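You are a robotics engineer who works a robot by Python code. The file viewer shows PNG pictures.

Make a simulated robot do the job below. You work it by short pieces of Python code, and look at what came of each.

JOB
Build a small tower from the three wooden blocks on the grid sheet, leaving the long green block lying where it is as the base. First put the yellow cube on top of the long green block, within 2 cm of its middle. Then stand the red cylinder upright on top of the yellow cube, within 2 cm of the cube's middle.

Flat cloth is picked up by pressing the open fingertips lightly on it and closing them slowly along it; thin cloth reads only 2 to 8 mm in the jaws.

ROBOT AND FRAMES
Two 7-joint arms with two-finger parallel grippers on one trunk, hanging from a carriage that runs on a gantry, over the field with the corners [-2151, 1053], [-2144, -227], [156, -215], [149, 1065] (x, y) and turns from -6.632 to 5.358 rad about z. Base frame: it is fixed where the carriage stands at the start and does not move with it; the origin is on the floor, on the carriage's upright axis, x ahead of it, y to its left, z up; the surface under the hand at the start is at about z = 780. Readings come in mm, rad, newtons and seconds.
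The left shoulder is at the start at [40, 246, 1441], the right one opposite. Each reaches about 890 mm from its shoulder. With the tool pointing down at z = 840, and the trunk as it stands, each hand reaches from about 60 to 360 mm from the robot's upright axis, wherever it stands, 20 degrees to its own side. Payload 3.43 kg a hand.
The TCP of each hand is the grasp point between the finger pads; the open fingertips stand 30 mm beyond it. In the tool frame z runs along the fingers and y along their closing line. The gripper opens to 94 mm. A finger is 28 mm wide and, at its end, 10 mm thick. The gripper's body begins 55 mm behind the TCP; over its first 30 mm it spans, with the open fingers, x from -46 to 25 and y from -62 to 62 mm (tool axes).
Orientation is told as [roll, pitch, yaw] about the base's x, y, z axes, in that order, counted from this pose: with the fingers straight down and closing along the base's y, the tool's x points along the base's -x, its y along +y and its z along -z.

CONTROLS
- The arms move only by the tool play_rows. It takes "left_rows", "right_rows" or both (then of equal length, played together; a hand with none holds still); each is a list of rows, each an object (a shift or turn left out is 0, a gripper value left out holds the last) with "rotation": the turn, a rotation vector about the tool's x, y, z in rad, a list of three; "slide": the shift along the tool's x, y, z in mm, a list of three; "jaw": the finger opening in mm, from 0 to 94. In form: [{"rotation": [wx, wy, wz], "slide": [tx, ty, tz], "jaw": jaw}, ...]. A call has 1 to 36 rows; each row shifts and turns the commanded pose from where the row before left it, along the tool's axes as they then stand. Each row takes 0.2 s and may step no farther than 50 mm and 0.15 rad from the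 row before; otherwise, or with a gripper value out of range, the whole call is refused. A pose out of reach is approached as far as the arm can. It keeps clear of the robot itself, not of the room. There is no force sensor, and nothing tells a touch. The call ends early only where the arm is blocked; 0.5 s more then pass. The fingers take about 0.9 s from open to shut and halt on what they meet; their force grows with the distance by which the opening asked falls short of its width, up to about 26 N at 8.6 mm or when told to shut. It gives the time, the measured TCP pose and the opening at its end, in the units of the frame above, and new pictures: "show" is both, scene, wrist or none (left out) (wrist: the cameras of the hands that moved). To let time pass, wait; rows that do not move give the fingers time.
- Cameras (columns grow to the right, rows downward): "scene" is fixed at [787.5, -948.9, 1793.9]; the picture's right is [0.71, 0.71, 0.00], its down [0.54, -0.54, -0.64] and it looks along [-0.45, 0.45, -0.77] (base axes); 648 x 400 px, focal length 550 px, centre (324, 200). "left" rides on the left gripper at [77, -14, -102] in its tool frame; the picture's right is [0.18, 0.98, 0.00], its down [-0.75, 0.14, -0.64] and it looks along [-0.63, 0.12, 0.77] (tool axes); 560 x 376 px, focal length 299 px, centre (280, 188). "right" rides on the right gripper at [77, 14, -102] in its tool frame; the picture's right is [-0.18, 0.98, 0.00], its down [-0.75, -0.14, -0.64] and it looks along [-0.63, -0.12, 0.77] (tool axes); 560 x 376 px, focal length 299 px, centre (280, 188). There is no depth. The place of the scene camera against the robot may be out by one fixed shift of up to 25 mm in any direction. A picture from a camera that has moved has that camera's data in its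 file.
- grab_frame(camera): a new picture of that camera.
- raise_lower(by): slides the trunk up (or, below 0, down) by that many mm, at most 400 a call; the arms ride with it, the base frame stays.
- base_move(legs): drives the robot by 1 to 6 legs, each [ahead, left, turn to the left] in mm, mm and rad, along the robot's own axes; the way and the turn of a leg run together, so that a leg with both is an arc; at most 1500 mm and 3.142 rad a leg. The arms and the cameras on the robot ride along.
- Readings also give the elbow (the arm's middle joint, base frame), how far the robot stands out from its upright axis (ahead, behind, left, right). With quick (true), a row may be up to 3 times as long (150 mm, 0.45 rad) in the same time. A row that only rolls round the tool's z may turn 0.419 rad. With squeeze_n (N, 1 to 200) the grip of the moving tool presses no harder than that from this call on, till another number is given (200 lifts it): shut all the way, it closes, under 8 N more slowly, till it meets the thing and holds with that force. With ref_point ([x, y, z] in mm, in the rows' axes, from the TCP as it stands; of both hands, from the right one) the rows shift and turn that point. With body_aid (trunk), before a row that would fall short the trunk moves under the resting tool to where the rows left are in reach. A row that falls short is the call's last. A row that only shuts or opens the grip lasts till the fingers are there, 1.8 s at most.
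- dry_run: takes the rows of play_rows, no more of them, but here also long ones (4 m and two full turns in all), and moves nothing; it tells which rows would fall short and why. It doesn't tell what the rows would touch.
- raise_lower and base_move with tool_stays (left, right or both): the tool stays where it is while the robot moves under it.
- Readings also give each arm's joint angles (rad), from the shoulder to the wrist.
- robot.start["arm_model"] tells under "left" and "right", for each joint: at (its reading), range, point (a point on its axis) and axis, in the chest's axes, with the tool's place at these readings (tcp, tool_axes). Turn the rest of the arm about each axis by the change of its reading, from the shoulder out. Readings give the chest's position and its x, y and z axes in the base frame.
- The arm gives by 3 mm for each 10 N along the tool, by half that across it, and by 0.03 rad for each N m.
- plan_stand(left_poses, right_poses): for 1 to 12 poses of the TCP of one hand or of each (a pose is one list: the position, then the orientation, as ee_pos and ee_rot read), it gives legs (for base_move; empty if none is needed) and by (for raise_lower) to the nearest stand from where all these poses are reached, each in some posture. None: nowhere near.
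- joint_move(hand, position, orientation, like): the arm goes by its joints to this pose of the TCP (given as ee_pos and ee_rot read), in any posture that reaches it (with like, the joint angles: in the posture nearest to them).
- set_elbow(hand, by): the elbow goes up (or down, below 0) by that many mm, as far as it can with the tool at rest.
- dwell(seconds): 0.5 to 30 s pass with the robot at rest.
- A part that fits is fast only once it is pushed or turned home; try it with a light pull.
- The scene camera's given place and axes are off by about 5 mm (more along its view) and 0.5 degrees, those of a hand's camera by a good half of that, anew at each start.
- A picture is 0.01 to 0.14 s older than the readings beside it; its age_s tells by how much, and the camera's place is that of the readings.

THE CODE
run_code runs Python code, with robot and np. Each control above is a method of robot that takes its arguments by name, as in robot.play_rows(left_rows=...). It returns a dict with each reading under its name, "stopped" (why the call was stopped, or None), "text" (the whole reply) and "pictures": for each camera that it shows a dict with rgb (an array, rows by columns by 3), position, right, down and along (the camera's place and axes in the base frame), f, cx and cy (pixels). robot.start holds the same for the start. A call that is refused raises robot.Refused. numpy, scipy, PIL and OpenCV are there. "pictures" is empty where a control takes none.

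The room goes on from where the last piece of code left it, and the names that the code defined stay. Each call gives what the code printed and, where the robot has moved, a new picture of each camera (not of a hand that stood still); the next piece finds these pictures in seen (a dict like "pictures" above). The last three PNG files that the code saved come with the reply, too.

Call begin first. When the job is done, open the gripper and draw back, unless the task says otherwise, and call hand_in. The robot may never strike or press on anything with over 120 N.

Request:
begin()

```text
The code runs in /workdir/runs/start0.
clock: 0.0
left_ee_pos: [389.9, -44.3, 1044.7]
left_ee_rot: [0.001, 0.002, -0.002]
left_opening: 93.8
left_joint angles: [0.199, -0.14, -0.707, 1.738, 0.065, -1.981, 0.66]
left_elbow: [128.5, 179.1, 1117.8]
right_ee_pos: [297.9, -452.1, 1059.5]
right_ee_rot: [0.0, 0.0, 0.001]
right_opening: 94.0
right_joint angles: [-0.405, 1.484, 0.066, 2.107, -1.318, -0.241, 2.054]
right_elbow: [59.5, -583.6, 1402.1]
trunk travel left (down, up): [-594.0, 187.0]
robot x, y, heading: [0.0, -3.3, 0.002]
stands out: [443.0, 94.0, 311.0, 656.0]
chest position: [0.5, 0.1, 1440.6]
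chest axes: [[1.0, 0.0, 0.0], [0.0, 1.0, 0.0], [0.0, 0.0, 1.0]]
at 0 s; pictures: scene, right, left
```

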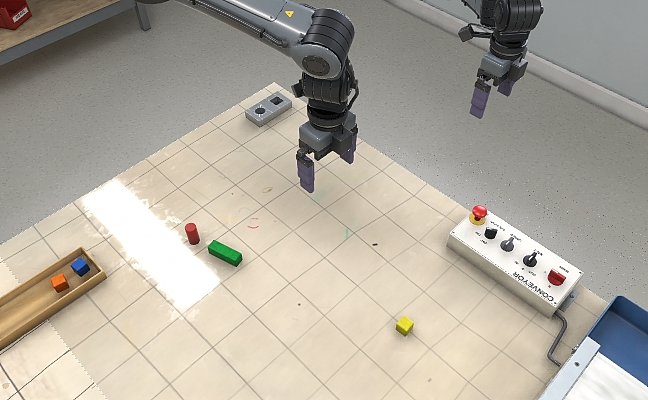

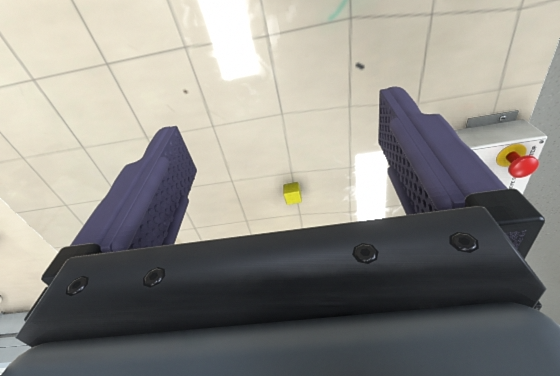

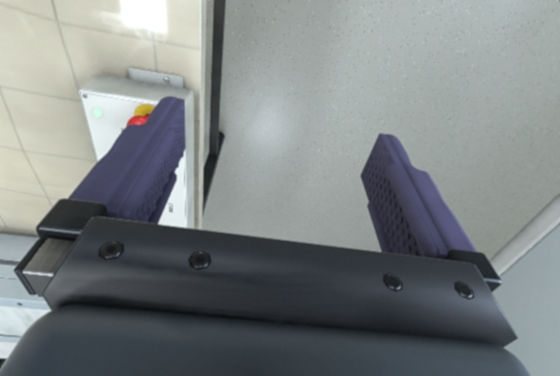

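```python
from PIL import Image
s=robot.start
for k,v in s.items():
    if k not in('pictures','text'): print(k,v)
for k,p in s['pictures'].items():
    print(k,{a:b for a,b in p.items() if a!='rgb'})
def crop(p,box,sc,name):
    im=Image.fromarray(p['rgb']).crop(box); im=im.resize((im.width*sc,im.height*sc),Image.BICUBIC); im.save(name)
P0=s['pictures']
crop(P0['scene'],(0,0,648,400),2,'a.png')
crop(P0['scene'],(170,210,260,280),10,'b.png')
crop(P0['scene'],(380,300,430,350),12,'c.png')
```

```text
stopped None
clock 0.0
left_ee_pos [389.9, -44.3, 1044.7]
left_ee_rot [0.001, 0.002, -0.002]
left_opening 93.8
left_joint angles [0.199, -0.14, -0.707, 1.738, 0.065, -1.981, 0.66]
left_elbow [128.5, 179.1, 1117.8]
right_ee_pos [297.9, -452.1, 1059.5]
right_ee_rot [0.0, 0.0, 0.001]
right_opening 94.0
right_joint angles [-0.405, 1.484, 0.066, 2.107, -1.318, -0.241, 2.054]
right_elbow [59.5, -583.6, 1402.1]
trunk travel left (down, up) [-594.0, 187.0]
robot x, y, heading [0.0, -3.3, 0.002]
stands out [443.0, 94.0, 311.0, 656.0]
chest position [0.5, 0.1, 1440.6]
chest axes [[1.0, 0.0, 0.0], [0.0, 1.0, 0.0], [0.0, 0.0, 1.0]]
arm_model {'left': {'at': [0.19949, -0.13928, -0.70738, 1.73817, 0.0637, -1.98043, 0.65973], 'range': [[-1.15192, 2.96706], [-0.40143, 2.56563], [-2.56563, 2.56563], [0.03491, 2.51327], [-1.46608, 1.46608], [-2.00713, 2.00713], [-3.00197, 3.00197]], 'point': [[40.0, 173.2, 0.0], [40.0, 246.2, 0.0], [59.9, 232.1, -98.6], [129.2, 179.0, -321.4], [332.7, -1.7, -237.6], [389.4, -45.6, -206.5], [389.4, -45.6, -261.5]], 'axis': [[0.0, -1.0, 0.0], [0.9802, 0.0, 0.1981], [-0.1962, 0.1388, 0.9707], [-0.6579, -0.7527, -0.0254], [-0.3146, 0.2441, 0.9173], [-0.613, -0.7901, 0.0], [0.0001, -0.0001, 1.0]], 'slides': [False, False, False, False, False, False, False], 'tcp':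 [389.4, -45.6, -396.5], 'tool_axes': [[-1.0, 0.0001, 0.0001], [0.0001, 1.0, 0.0001], [-0.0001, 0.0001, -1.0]]}, 'right': {'at': [-0.40439, 1.48266, 0.0665, 2.10661, -1.31703, -0.24138, 2.05478], 'range': [[-1.15192, 2.96706], [-0.40143, 2.56563], [-2.56563, 2.56563], [0.03491, 2.51327], [-1.46608, 1.46608], [-2.00713, 2.00713], [-3.00197, 3.00197]], 'point': [[40.0, -173.2, 0.0], [40.0, -246.2, 0.0], [36.5, -347.4, -8.2], [57.8, -583.8, -37.8], [306.5, -468.2, -114.3], [297.8, -451.7, -190.2], [297.8, -451.7, -245.2]], 'axis': [[0.0, -1.0, 0.0], [-0.9193, 0.0, 0.3935], [-0.0346, -0.9961, -0.0809], [0.33, -0.0878, 0.9399], [0.4519, -0.8595, -0.2389], [0.8851, 0.4654, -0.0002], [-0.0002, -0.0001, -1.0]], 'slides': [False, False, False, False, False, False, False], 'tcp': [297.7, -451.7, -380.2], 'tool_axes': [[-1.0, -0.0001, 0.0002], [-0.0001, 1.0, -0.0001], [-0.0002, -0.0001, -1.0]]}}
scene {'position': array([ 787.5, -948.9, 1793.9]), 'right': array([0.7091, 0.7051, 0.    ]), 'down': array([ 0.5416, -0.5446, -0.6404]), 'along': array([-0.4515,  0.4541, -0.7681]), 'f': 549.5, 'cx': 324.0, 'cy': 200.0, 'age_s': 0.113}
right {'position': array([ 222.3, -437.4, 1162.5]), 'right': array([ 0.1853,  0.9827, -0.0015]), 'down': array([ 0.7539, -0.1412,  0.6416]), 'along': array([ 0.6302, -0.1199, -0.7671]), 'f': 298.9, 'cx': 280.0, 'cy': 188.0, 'age_s': 0.056}
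left {'position': array([ 312.7,  -59.8, 1145.7]), 'right': array([-1.840e-01,  9.829e-01,  7.000e-04]), 'down': array([0.7534, 0.1406, 0.6425]), 'along': array([ 0.6314,  0.1187, -0.7663]), 'f': 298.9, 'cx': 280.0, 'cy': 188.0, 'age_s': 0.038}
at 0 s; pictures: a.png, b.png, c.png
```

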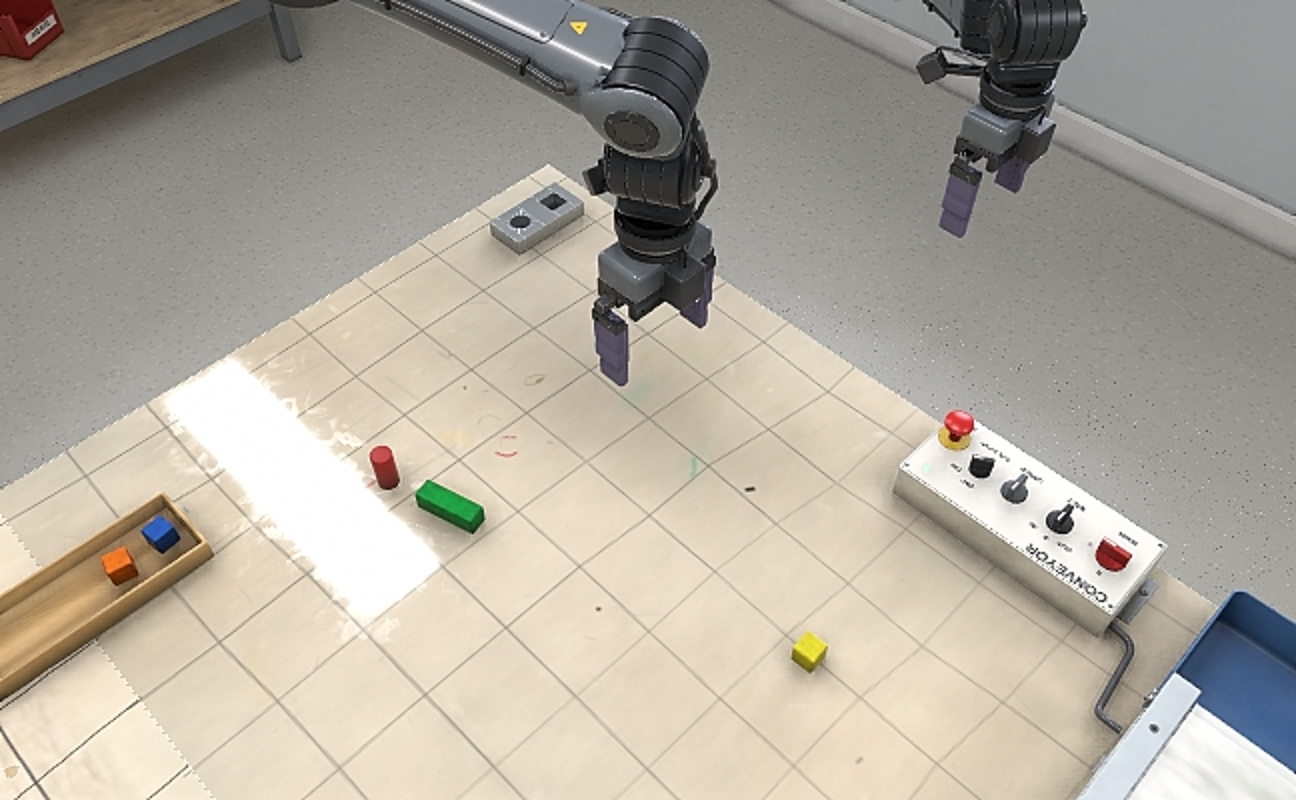

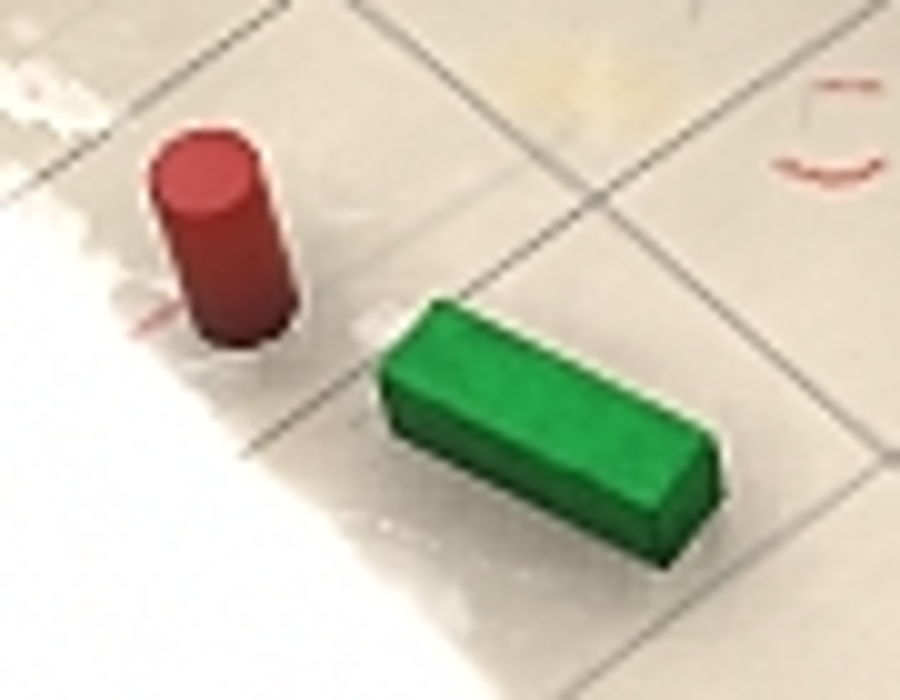

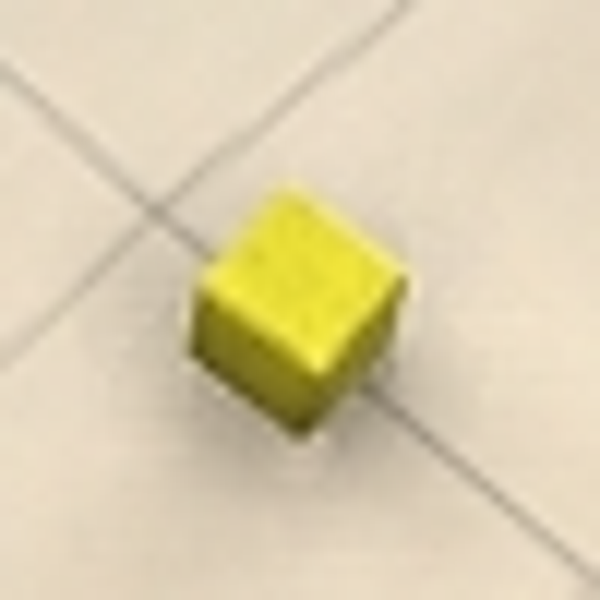

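```python
def ray(p,u,v):
    d=np.array(p['along'])+np.array(p['right'])*(u-p['cx'])/p['f']+np.array(p['down'])*(v-p['cy'])/p['f']
    return np.array(p['position']),d/np.linalg.norm(d)
def onz(p,u,v,z):
    o,d=ray(p,u,v); return o+d*(z-o[2])/d[2]
def proj(p,X):
    d=np.array(X)-p['position']; z=d@p['along']
    return np.array([p['cx']+p['f']*(d@p['right'])/z,p['cy']+p['f']*(d@p['down'])/z])
def tri(obs):
    A=np.zeros((3,3));b=np.zeros(3)
    for p,u,v in obs:
        o,d=ray(p,u,v);M=np.eye(3)-np.outer(d,d);A+=M;b+=M@o
    X=np.linalg.solve(A,b)
    return X,[np.round(proj(p,X)-[u,v],1) for p,u,v in obs]
np.set_printoptions(precision=3,suppress=True)
S=P0['scene']
print('yellow top')
for u,v in [(288,182),(408,278),(320,372),(198,278)]: print(onz(S,380+u/12,300+v/12,805))
print('y bot',onz(S,380+302/12,300+440/12,780),onz(S,380+190/12,300+350/12,780))
print('green top')
for u,v in [(442,298),(712,435),(655,508),(380,370)]: print(onz(S,170+u/10,210+v/10,805))
print('g bot',[onz(S,170+u/10,210+v/10,780) for u,v in [(392,432),(665,570),(725,495)]])
print('red',onz(S,170+24.6,210+30.5,780),onz(S,170+20.5,210+17.2,830))
crop(P0['right'],(270,170,315,215),14,'a.png')
print(onz(P0['right'],291,190,805))
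```

```text
yellow top
[ 530.221 -463.815  805.   ]
[ 555.403 -463.458  805.   ]
[ 555.833 -486.715  805.   ]
[ 530.907 -487.816  805.   ]
y bot [ 555.658 -486.65   780.   ] [ 532.    -487.265  780.   ]
green top
[ 114.909 -616.512  805.   ]
[ 185.41  -597.815  805.   ]
[ 191.326 -618.525  805.   ]
[ 120.681 -638.038  805.   ]
g bot [array([ 119.13 , -638.578,  780.   ]), array([ 190.343, -618.89 ,  780.   ]), array([ 184.534, -597.125,  780.   ])]
red [  68.    -640.589  780.   ] [  68.051 -640.568  830.   ]
[ 523.19  -477.084  805.   ]
at 0 s; pictures: a.png
```

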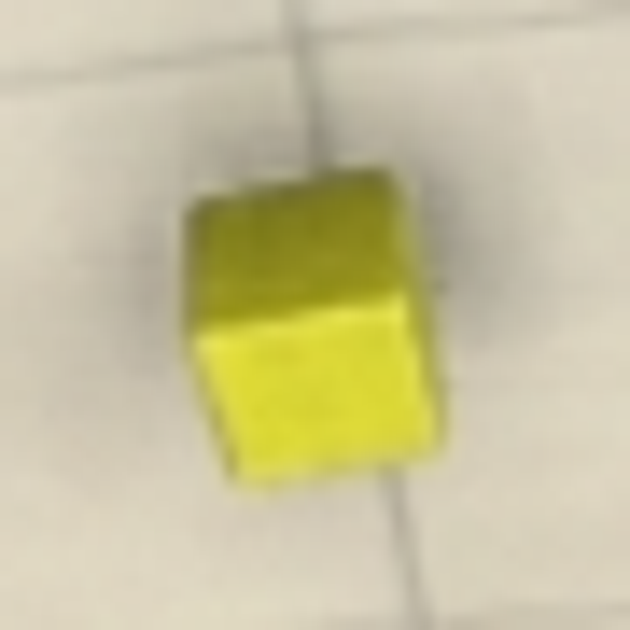

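```python
from scipy.spatial.transform import Rotation as Rot
R0=np.diag([-1.,1,-1])
def Rof(rpy): return Rot.from_euler('xyz',rpy).as_matrix()@R0
state=dict(robot.start)
def upd(r):
    global state
    state=r; return r
def pose(h='right'): return np.array(state[h+'_ee_pos'],float),Rof(state[h+'_ee_rot'])
def mkrows(p0,Ra,p1,Rb,step=30,rstep=0.12,jaw=None):
    p0=np.array(p0,float);p1=np.array(p1,float)
    w=Rot.from_matrix(Ra.T@Rb).as_rotvec()
    n=max(1,int(np.ceil(max(np.linalg.norm(p1-p0)/step,np.linalg.norm(w)/rstep))))
    rows=[];R=Ra.copy()
    for i in range(n):
        row={'slide':(R.T@((p1-p0)/n)).tolist(),'rotation':(w/n).tolist()}
        if jaw is not None: row['jaw']=jaw
        rows.append(row);R=R@Rot.from_rotvec(w/n).as_matrix()
    return rows
def rep(r,h='right'):
    print('t',r['clock'],'stopped',r['stopped'],h,r[h+'_ee_pos'],r[h+'_ee_rot'],'open',r[h+'_opening'],'q',r[h+'_joint angles'],'elbow',r[h+'_elbow'],'chest',r['chest position'])
def go(p,rpy,h='right',step=30,rstep=0.12,jaw=None,show='both',**k):
    p0,Ra=pose(h)
    rows=mkrows(p0,Ra,p,Rof(rpy),step,rstep,jaw)
    r=upd(robot.play_rows(**{h+'_rows':rows},show=show,**k));rep(r,h);return r
print(robot.plan_stand(right_poses=[[540,-476,812,0,0,0],[540,-476,900,0,0,0],[153,-618,840,0,0,0.26],[153,-618,950,0,0,0.26],[68,-640,830,0,0,0.26]])['text'])
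p0,Ra=pose()
print(robot.dry_run(right_rows=mkrows(p0,Ra,[540,-476,812],Rof([0,0,0])))['text'])
print('table corner',onz(S,274,82,780),onz(S,600,297,780),onz(S,0,243,780))
print('panel',onz(S,447,245,780),onz(S,552,316,780))
```

```text
legs: [[75.0, -75.0, 0.0]]
by: -100.0
every row is in reach
table corner [-229.207 -133.88   780.   ] [ 787.809 -129.493  780.   ] [-237.564 -954.182  780.   ]
panel [ 480.539 -247.881  780.   ] [ 739.295 -239.85   780.   ]
at 0 s; pictures: scene
```

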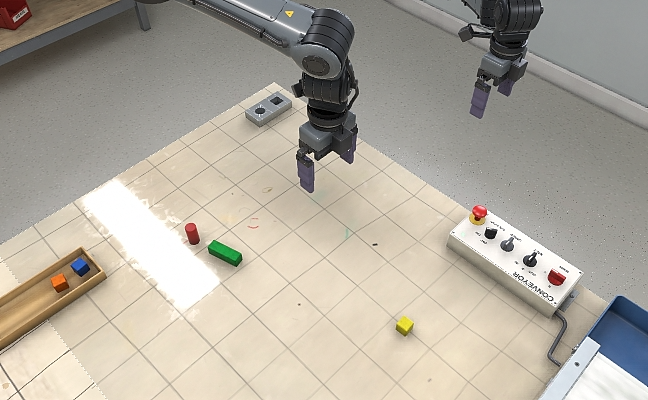

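```python
print([ (z,proj(S,[0,0,z])) for z in (800,900,1000,1100,1200)])
r=upd(robot.raise_lower(by=-80));rep(r);rep(r,'left')
p0,Ra=pose()
print(robot.dry_run(right_rows=mkrows(p0,Ra,[90,-635,930],Rof([0,0,0.26])))['text'])
```

```text
[(800, array([363.232,  91.23 ])), (900, array([365.277,  61.669])), (1000, array([367.548,  28.856])), (1100, array([370.083,  -7.778])), (1200, array([372.932, -48.94 ]))]
t 1.5 stopped None right [297.4, -452.1, 981.0] [0.0, 0.002, 0.001] open 94.0 q [-0.421, 1.485, 0.082, 2.108, -1.318, -0.239, 2.056] elbow [58.6, -586.4, 1322.2] chest [1.3, 0.5, 1360.9]
t 1.5 stopped None left [389.6, -45.4, 965.5] [0.001, 0.002, -0.002] open 93.8 q [0.201, -0.141, -0.707, 1.738, 0.061, -1.981, 0.661] elbow [130.1, 176.6, 1039.5] chest [1.3, 0.5, 1360.9]
every row is in reach
at 2 s; pictures: scene, right, left
```

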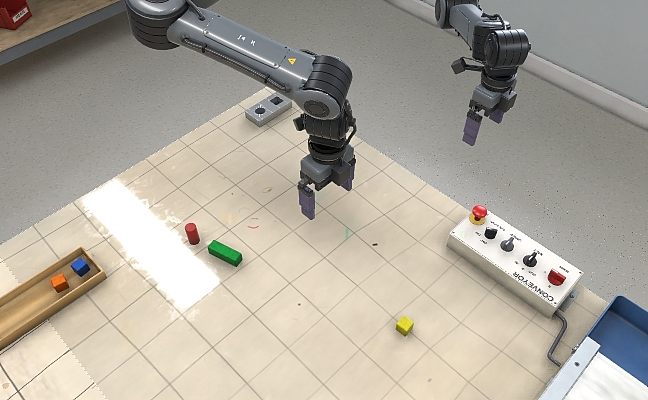

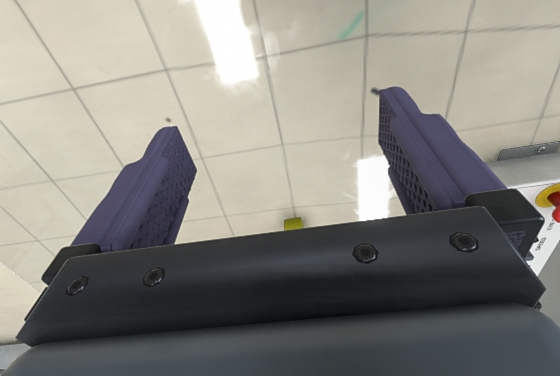

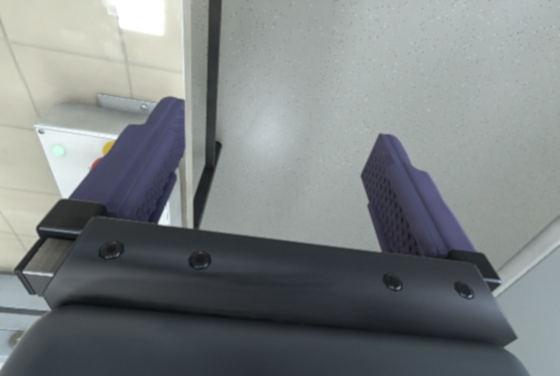

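```python
r=go([60,-640,920],[0,0,0.26]);V1=r['pictures']['right'];S1=r['pictures']['scene']
crop(V1,(130,0,430,240),4,'a.png')
```

```text
t 4.4 stopped None right [61.6, -639.7, 918.2] [-0.005, -0.003, 0.259] open 94.0 q [-1.18, 0.721, 1.019, 1.745, -1.335, -0.335, 0.677] elbow [-170.7, -492.0, 1252.9] chest [-0.1, 0.6, 1358.8]
at 4 s; pictures: scene, right, a.png
```

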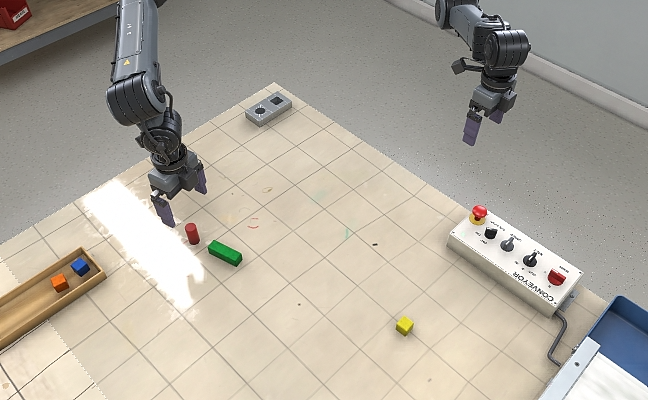

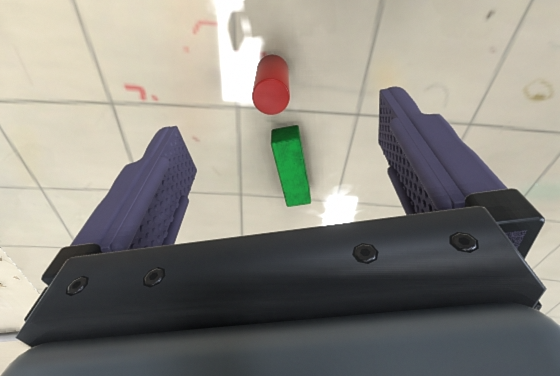

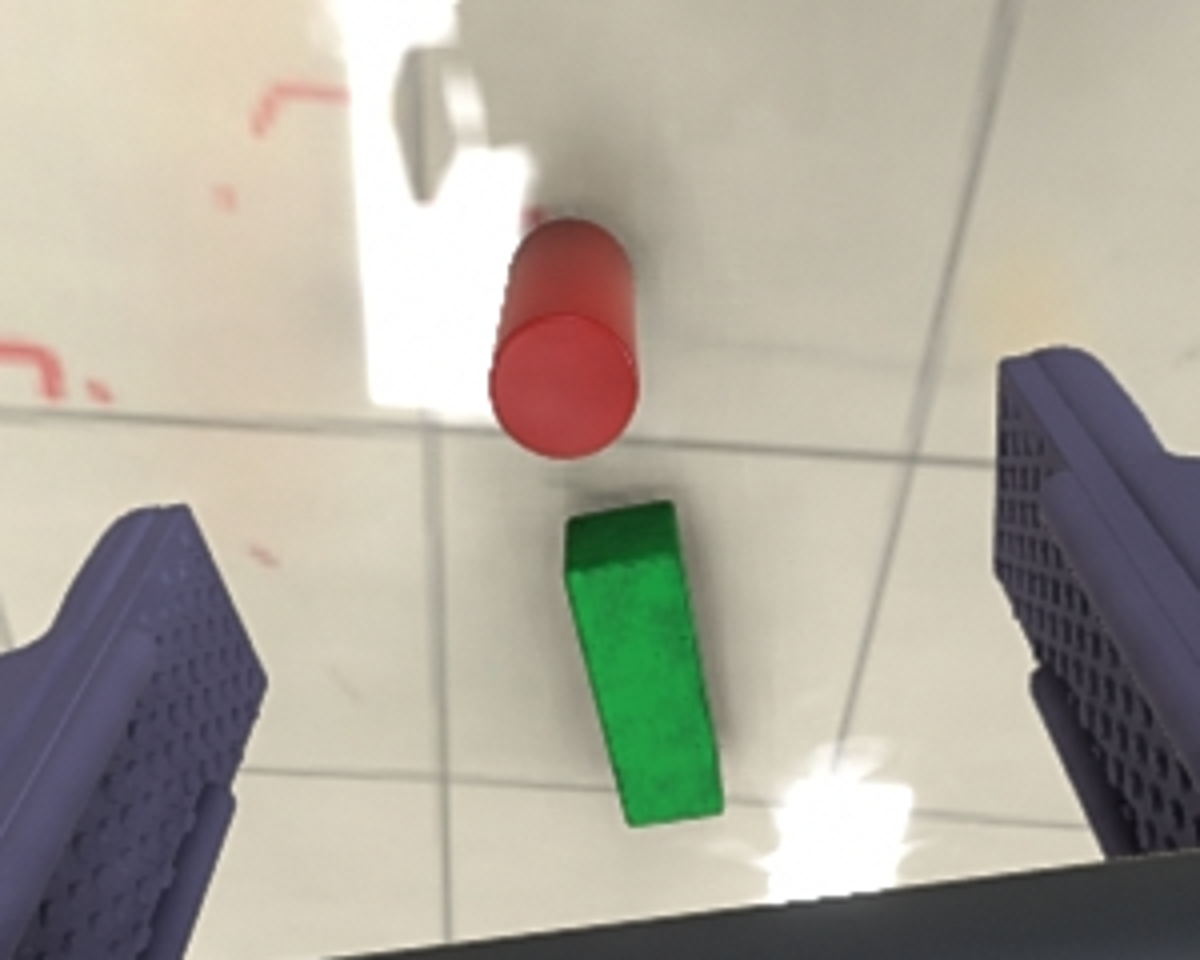

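```python
g1=[(130+u/4,v/4) for u,v in [(566,572),(683,553),(724,813),(628,827)]]
for q in g1: print(onz(V1,*q,805))
print('red top',onz(V1,130+564/4,386/4,830))
r=go([160,-615,900],[0,0,0.26]);V2=r['pictures']['right'];S2=r['pictures']['scene']
crop(V2,(130,0,430,240),4,'a.png')
```

```text
[ 114.824 -642.996  805.   ]
[ 108.484 -619.276  805.   ]
[ 180.265 -600.638  805.   ]
[ 186.777 -623.642  805.   ]
red top [  63.993 -645.526  830.   ]
t 5.6 stopped None right [158.4, -613.7, 900.4] [0.005, 0.004, 0.26] open 94.0 q [-0.979, 0.922, 0.787, 1.721, -1.339, -0.384, 0.908] elbow [-102.4, -532.5, 1237.3] chest [-0.4, 0.6, 1358.8]
at 6 s; pictures: scene, right, a.png
```

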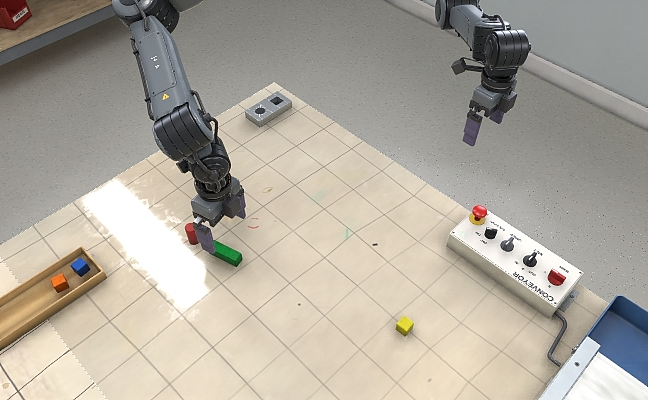

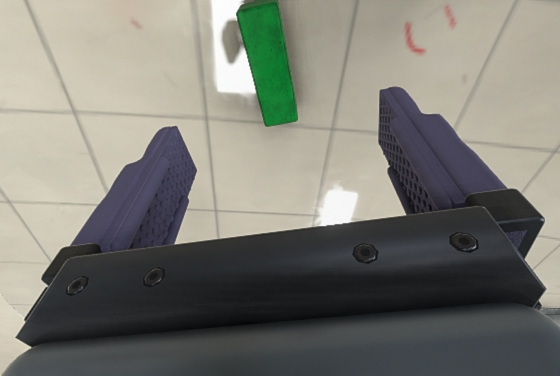

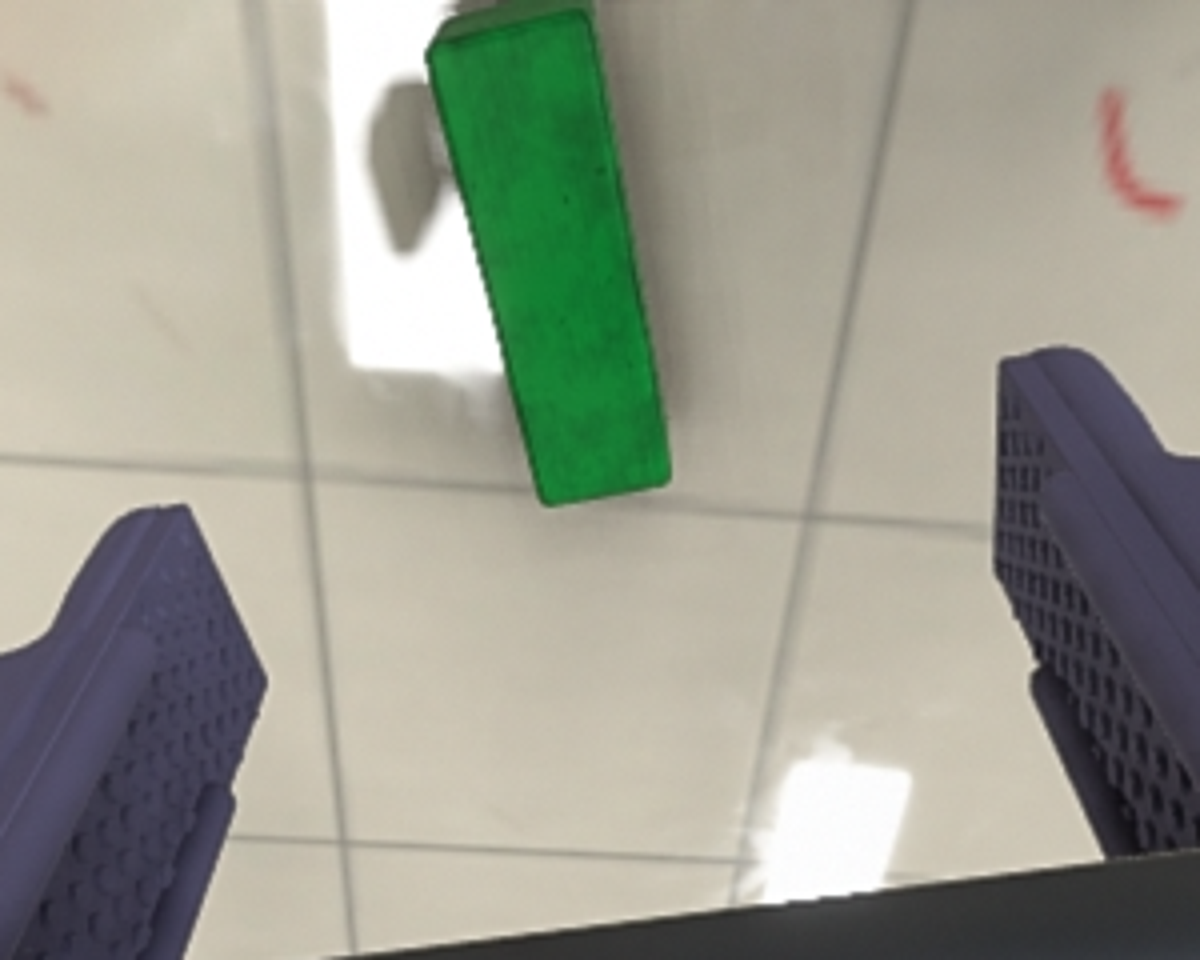

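```python
g2=[(130+u/4,v/4) for u,v in [(425,48),(592,6),(673,485),(541,508)]]
G=[]
for a,b in zip(g1,g2):
    X,e=tri([(V1,*a),(V2,*b)]);print(X,e);G.append(X)
G=np.array(G);print(G.mean(0))
for a,b in [((440,771),(306,472)),((914,460),(None,None))][:1]:
    print('grid',tri([(V1,130+a[0]/4,a[1]/4),(V2,130+b[0]/4,b[1]/4)]))
# fingertips in tool frame
p,R=pose()
for u,v in [(186,505),(267,682),(1000,360),(995,572)]:
    o,d=ray(V2,130+u/4,v/4); o=R.T@(o-p); d=R.T@d
    y=-47 if u<600 else 47
    print('tip',o+d*(y-o[1])/d[1], o+d*(30-o[2])/d[2])
p0,Ra=pose()
print(robot.dry_run(right_rows=mkrows(p0,Ra,[500,-476,920],Rof([0,0,0])))['text'])
```

```text
[ 113.848 -642.687  806.388] [array([ 0.4, -0.1]), array([-0.6,  0.2])]
[ 106.794 -619.31   807.748] [array([ 0.4, -0.1]), array([-0.5,  0.1])]
[ 179.643 -600.059  805.485] [array([ 0.7, -0.1]), array([-1. ,  0.2])]
[ 185.718 -623.287  805.91 ] [array([ 0.5, -0.1]), array([-0.6,  0.2])]
[ 146.501 -621.336  806.383]
grid (array([ 197.656, -672.542,  775.283]), [array([ 0.7, -0.3]), array([-0.9,  0.3])])
tip [ 19.12 -47.    26.76] [ 17.637 -48.558  30.   ]
tip [ -7.471 -47.     26.791] [ -9.609 -48.543  30.   ]
tip [19.97  47.    25.348] [17.848 48.209 30.   ]
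tip [-6.758 47.    25.025] [-10.093  48.296  30.   ]
every row is in reach
at 6 s; pictures: scene
```

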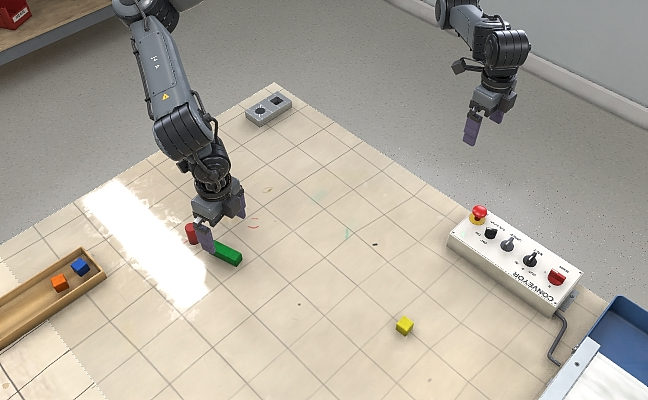

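```python
r=go([460,-476,900],[0,0,0]);V3=r['pictures']['right']
r=go([540,-476,880],[0,0,0]);V4=r['pictures']['right'];S4=r['pictures']['scene']
crop(V3,(220,100,370,220),8,'a.png')
crop(V4,(200,20,350,140),8,'b.png')
```

```text
t 8.4 stopped None right [458.7, -474.6, 900.4] [0.0, 0.003, 0.0] open 94.0 q [0.728, 1.023, -0.895, 1.311, -1.379, -0.361, 1.677] elbow [186.9, -522.6, 1226.0] chest [0.2, -0.9, 1359.9]
t 9.5 stopped None right [541.1, -478.1, 881.5] [-0.001, -0.002, 0.002] open 94.0 q [0.967, 0.757, -1.042, 0.77, -1.307, -0.351, 1.417] elbow [269.4, -458.6, 1224.6] chest [0.2, -0.1, 1361.4]
at 9 s; pictures: scene, right, a.png, b.png
```

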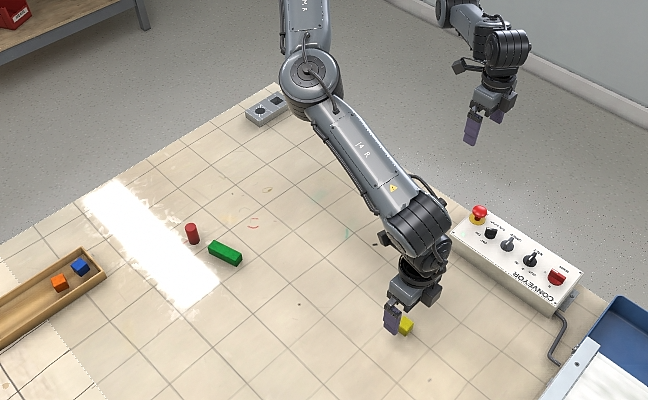

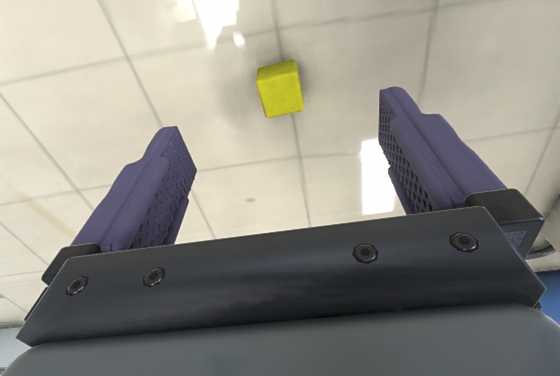

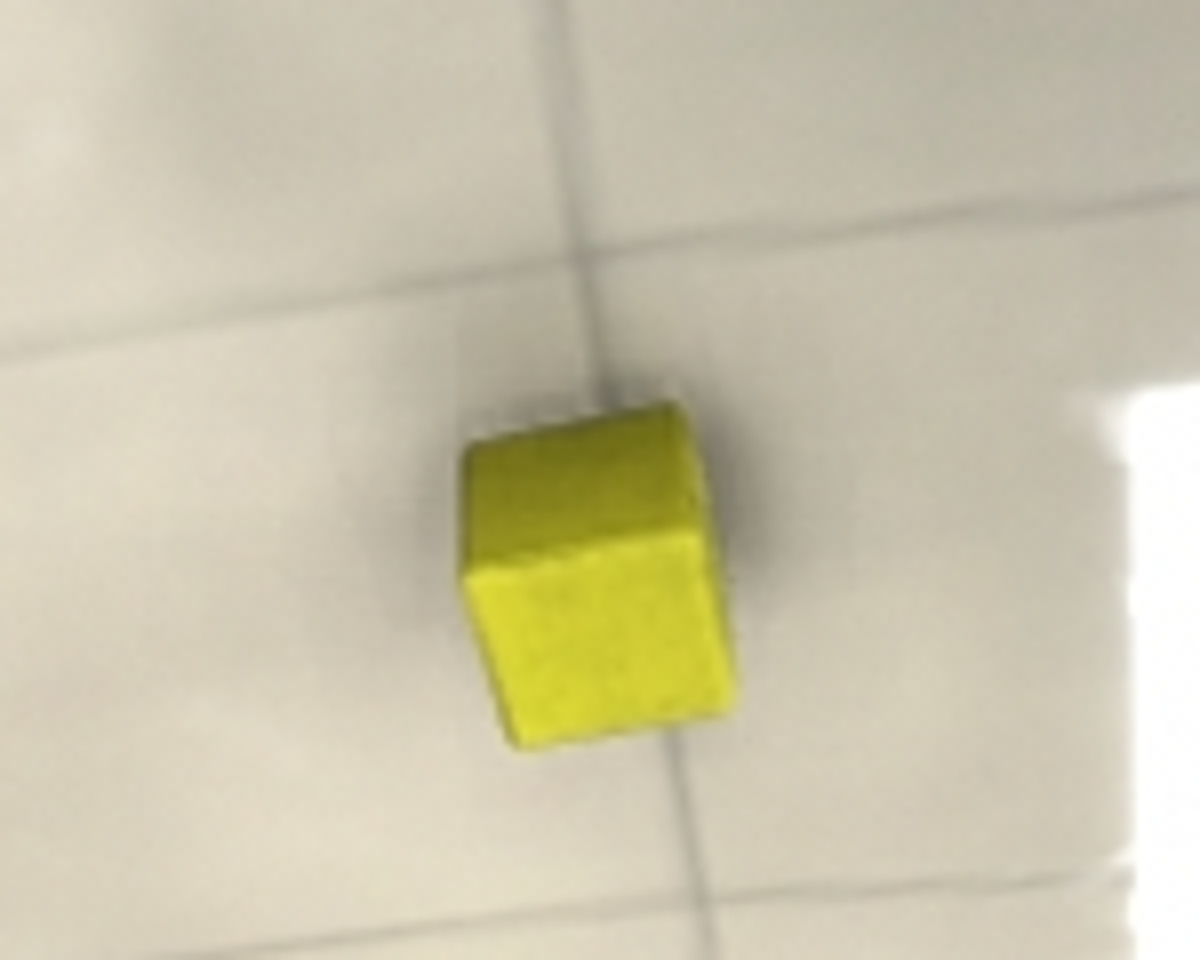

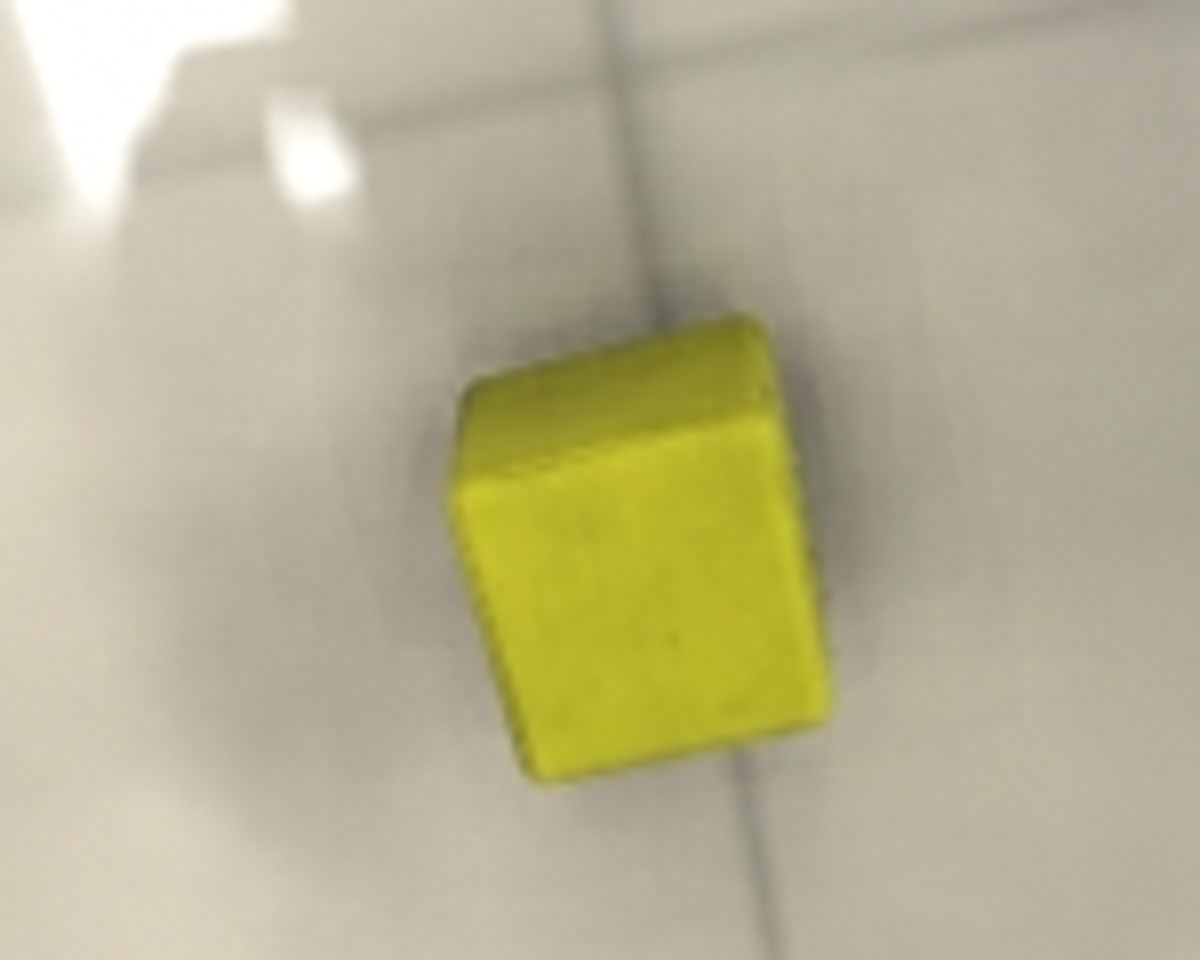

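```python
y3=[(220+u/8,100+v/8) for u,v in [(462,575),(703,528),(738,712),(515,752),(463,447),(682,400),(582,257)]]
y4=[(200+u/8,20+v/8) for u,v in [(448,488),(783,408),(836,720),(533,790),(466,383),(760,308),(615,80)]]
Y=[]
for a,b in zip(y3,y4):
    X,e=tri([(V3,*a),(V4,*b)]);print(X,e);Y.append(X)
Y=np.array(Y);print(Y[:4].mean(0))
for b in y4[:4]: print(onz(V4,*b,805))
p0,Ra=pose()
print(robot.dry_run(right_rows=mkrows(p0,Ra,[540,-478,812],Rof([0,0,0])))['text'])
```

```text
[ 523.936 -488.304  809.563] [array([-0., -0.]), array([ 0., -0.])]
[ 522.721 -463.658  809.417] [array([ 0.1, -0. ]), array([-0.1,  0. ])]
[ 546.854 -463.005  809.687] [array([ 0., -0.]), array([-0.1,  0. ])]
[ 548.924 -487.337  808.663] [array([-0.1,  0. ]), array([ 0.1, -0. ])]
[ 524.228 -488.408  785.982] [array([-0., -0.]), array([ 0., -0.])]
[ 522.944 -464.341  785.48 ] [array([-0.1, -0. ]), array([ 0.1, -0. ])]
[ 505.494 -472.492  782.737] [array([-0.3,  0. ]), array([ 0.4, -0.1])]
[ 535.609 -475.576  809.332]
[ 525.536 -488.987  805.   ]
[ 524.239 -463.617  805.   ]
[ 549.123 -462.971  805.   ]
[ 550.734 -487.917  805.   ]
every row is in reach
at 9 s; pictures: scene
```

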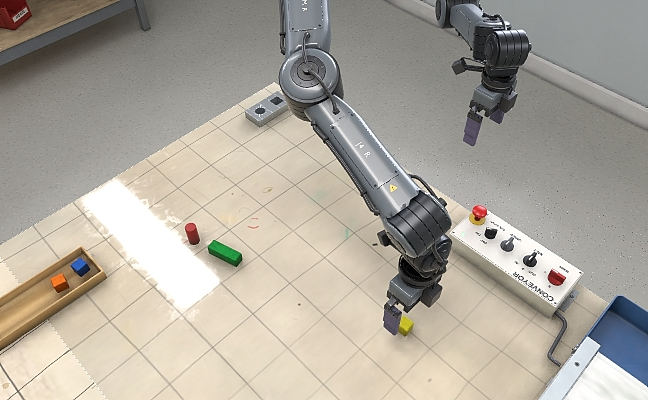

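```python
r=upd(robot.raise_lower(by=-50,tool_stays='right'));rep(r)
r=go([541.5,-475.8,842],[0,0,0.044],step=15,jaw=60);V5=r['pictures']['right']
crop(V5,(180,40,400,230),5,'a.png')
```

```text
t 11.0 stopped None right [541.4, -478.2, 881.8] [-0.001, -0.006, 0.003] open 94.0 q [1.018, 0.831, -1.038, 0.916, -1.419, -0.349, 1.529] elbow [257.4, -477.6, 1194.4] chest [-1.2, 0.5, 1311.7]
t 12.1 stopped None right [540.7, -475.6, 842.3] [0.0, 0.0, 0.043] open 60.0 q [1.009, 0.78, -1.127, 0.813, -1.314, -0.297, 1.435] elbow [265.5, -463.7, 1182.3] chest [-0.1, -0.1, 1312.4]
at 12 s; pictures: scene, right, left, a.png
```

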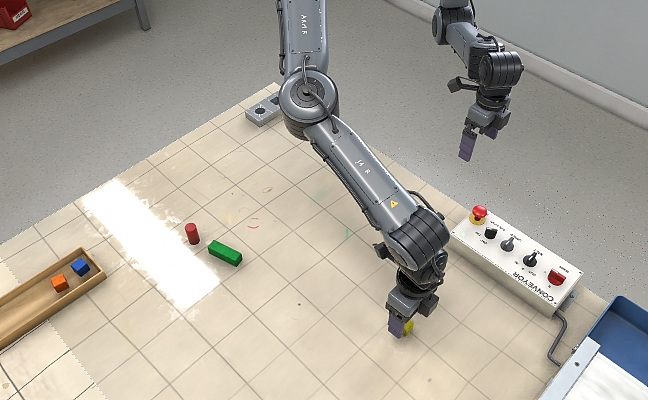

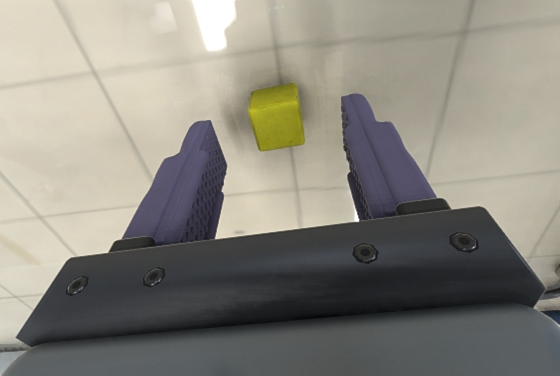

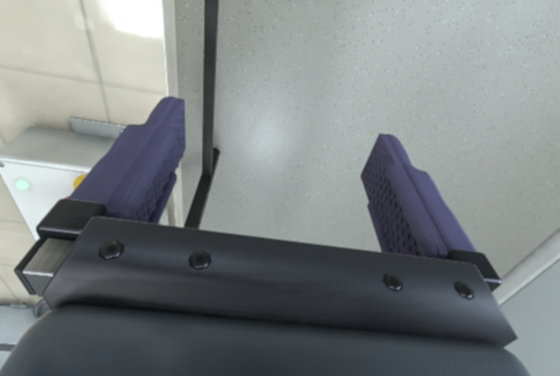

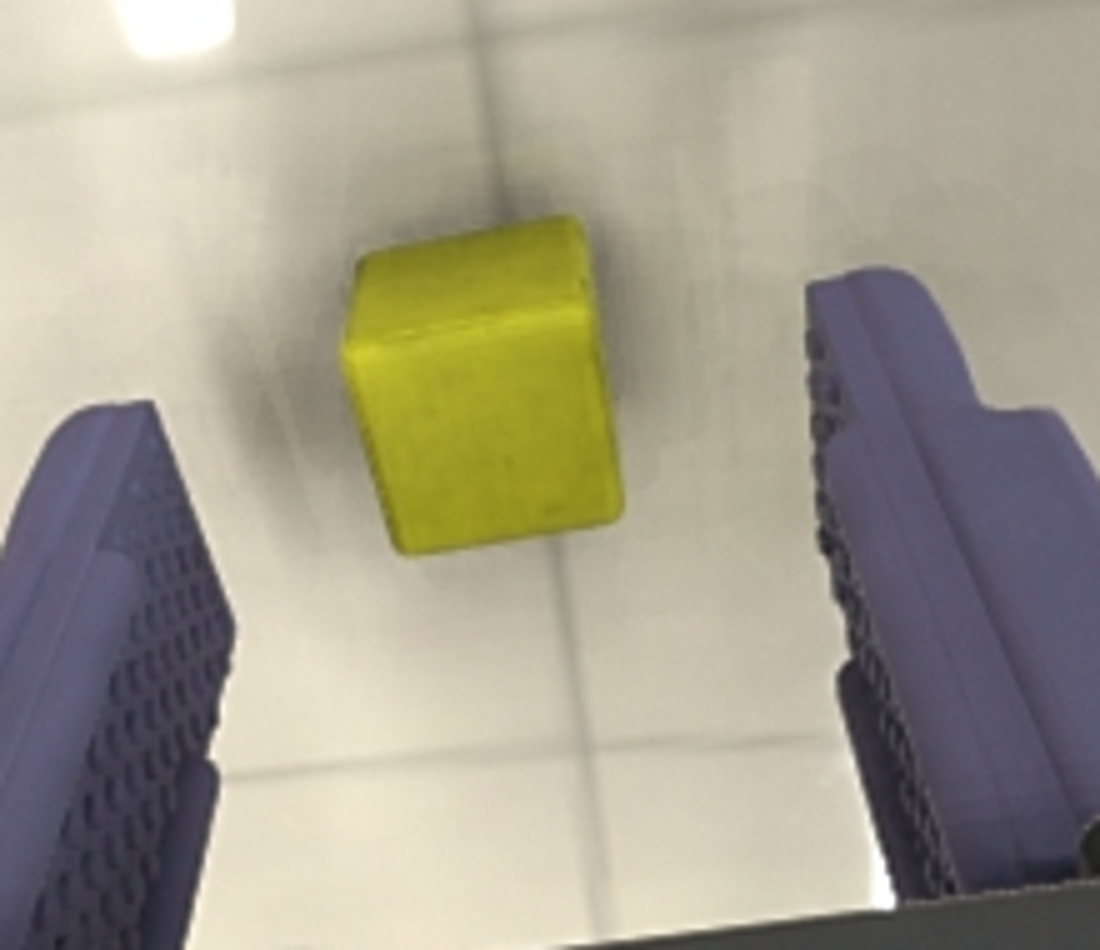

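```python
y5=[(180+u/5,40+v/5) for u,v in [(340,350),(595,300),(626,518),(398,559),(360,256),(580,210)]]
for a,b,c in zip(y3,y4,y5):
    print(*tri([(V3,*a),(V4,*b),(V5,*c)]))
r=go([541,-475.8,816],[0,0,0.044],step=8);V6=r['pictures']['right']
crop(V6,(180,40,400,230),5,'a.png')
crop(r['pictures']['scene'],(370,290,440,360),10,'b.png')
```

```text
[ 523.47  -488.297  810.044] [array([-0.1, -0.1]), array([-0.2, -0.5]), array([0.4, 0.8])]
[ 522.154 -463.699  809.942] [array([-0. , -0.2]), array([-0.3, -0.7]), array([0.3, 1.1])]
[ 546.339 -463.005  809.892] [array([-0. , -0.3]), array([-0.2, -0.6]), array([0.2, 1.2])]
[ 548.419 -487.367  808.939] [array([-0.2, -0.2]), array([-0.1, -0.5]), array([0.5, 1. ])]
[ 523.765 -488.309  786.516] [array([-0. , -0.1]), array([-0. , -0.5]), array([0.1, 0.7])]
[ 522.372 -464.304  786.178] [array([-0.1, -0.1]), array([ 0.1, -0.6]), array([0. , 0.9])]
t 13.3 stopped None right [541.7, -474.4, 815.2] [0.0, 0.0, 0.043] open 60.0 q [0.986, 0.733, -1.145, 0.724, -1.253, -0.281, 1.381] elbow [272.4, -453.2, 1174.1] chest [-0.2, 0.0, 1312.4]
at 13 s; pictures: scene, right, a.png, b.png
```

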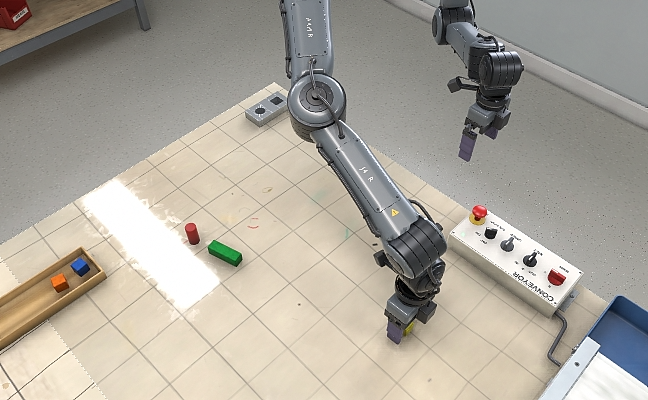

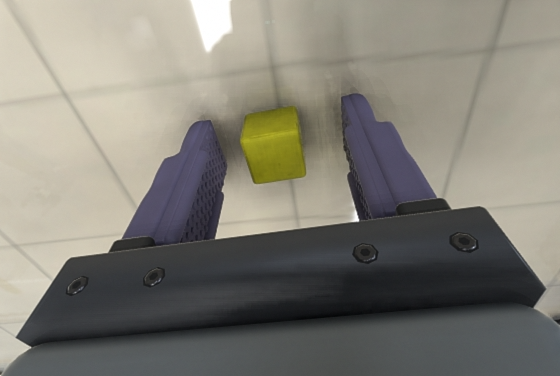

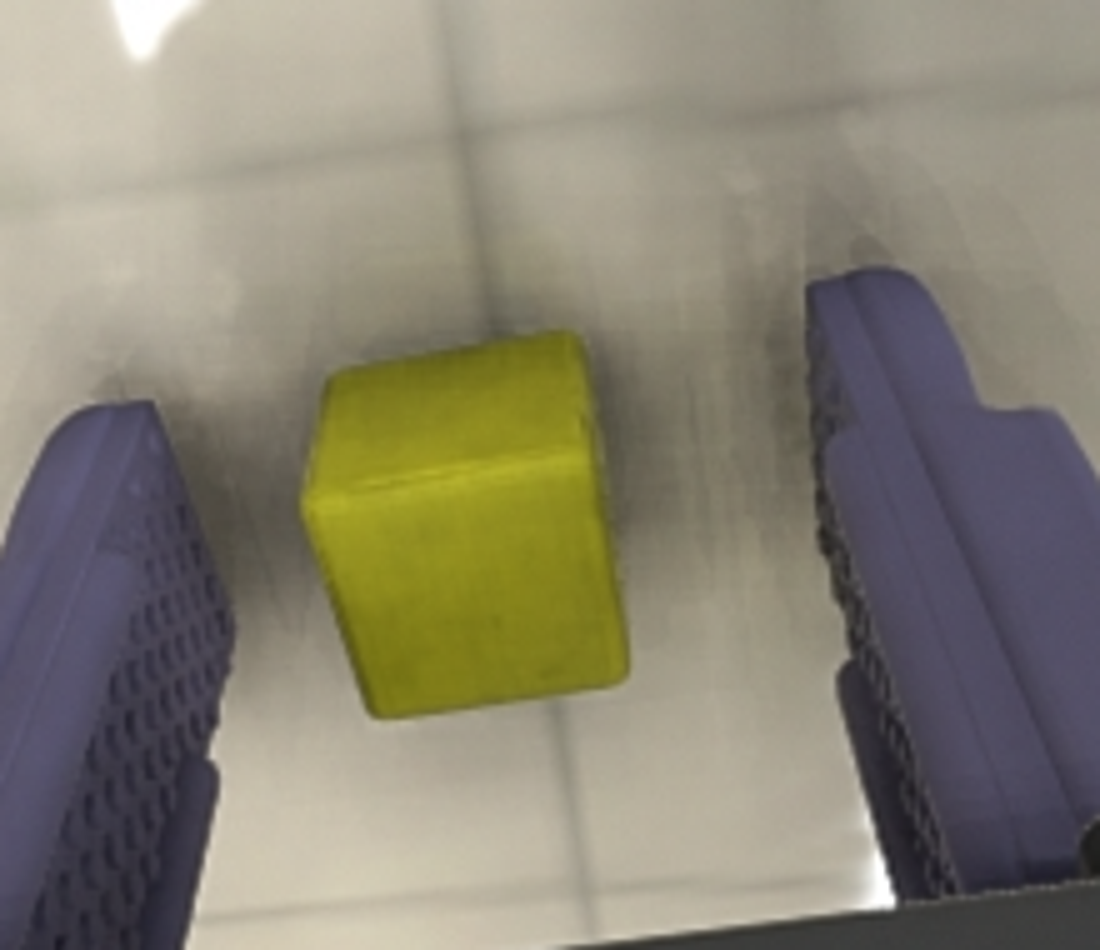

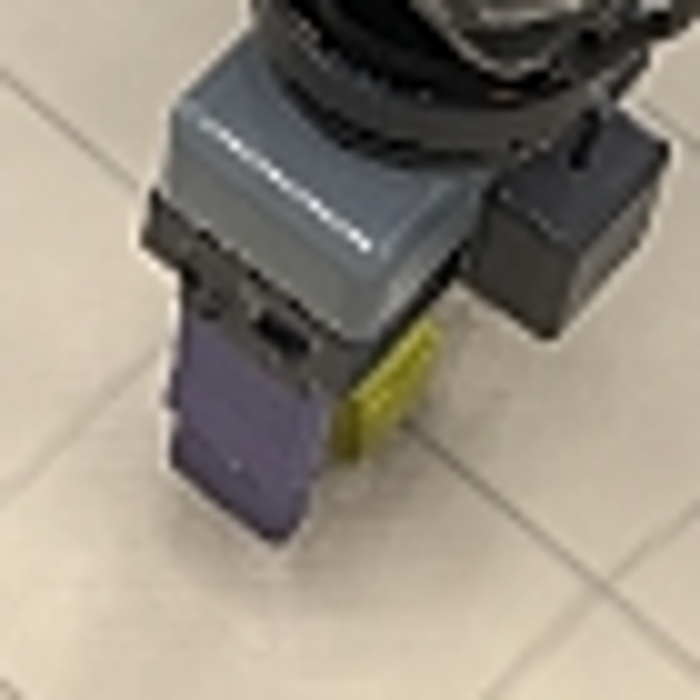

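```python
r=upd(robot.play_rows(right_rows=[{'slide':[0,-1.3,0]}]));rep(r)
r=upd(robot.play_rows(right_rows=[{'jaw':0}],squeeze_n=15,show='wrist'));rep(r);V7=r['pictures']['right']
zg=r['right_ee_pos'][2]
p,R=pose()
r=go(p+[0,0,50],[0,0,0.044],step=12);V8=r['pictures']['right']
crop(V7,(180,40,400,230),5,'a.png');crop(V8,(180,40,400,230),5,'b.png')
```

```text
t 13.7 stopped None right [540.1, -478.4, 815.4] [0.0, 0.0, 0.043] open 60.0 q [0.988, 0.735, -1.145, 0.719, -1.251, -0.279, 1.377] elbow [272.4, -453.2, 1174.1] chest [-0.2, 0.0, 1312.4]
t 16.2 stopped None right [540.2, -478.2, 815.4] [0.0, 0.0, 0.043] open 25.2 q [0.988, 0.735, -1.145, 0.719, -1.251, -0.279, 1.377] elbow [272.4, -453.2, 1174.1] chest [-0.2, 0.0, 1312.4]
t 17.7 stopped None right [542.0, -477.0, 864.3] [0.0, 0.0, 0.043] open 25.2 q [1.026, 0.81, -1.101, 0.866, -1.368, -0.312, 1.466] elbow [265.5, -466.7, 1192.9] chest [-0.2, 0.0, 1312.4]
at 18 s; pictures: scene, right, a.png, b.png
```

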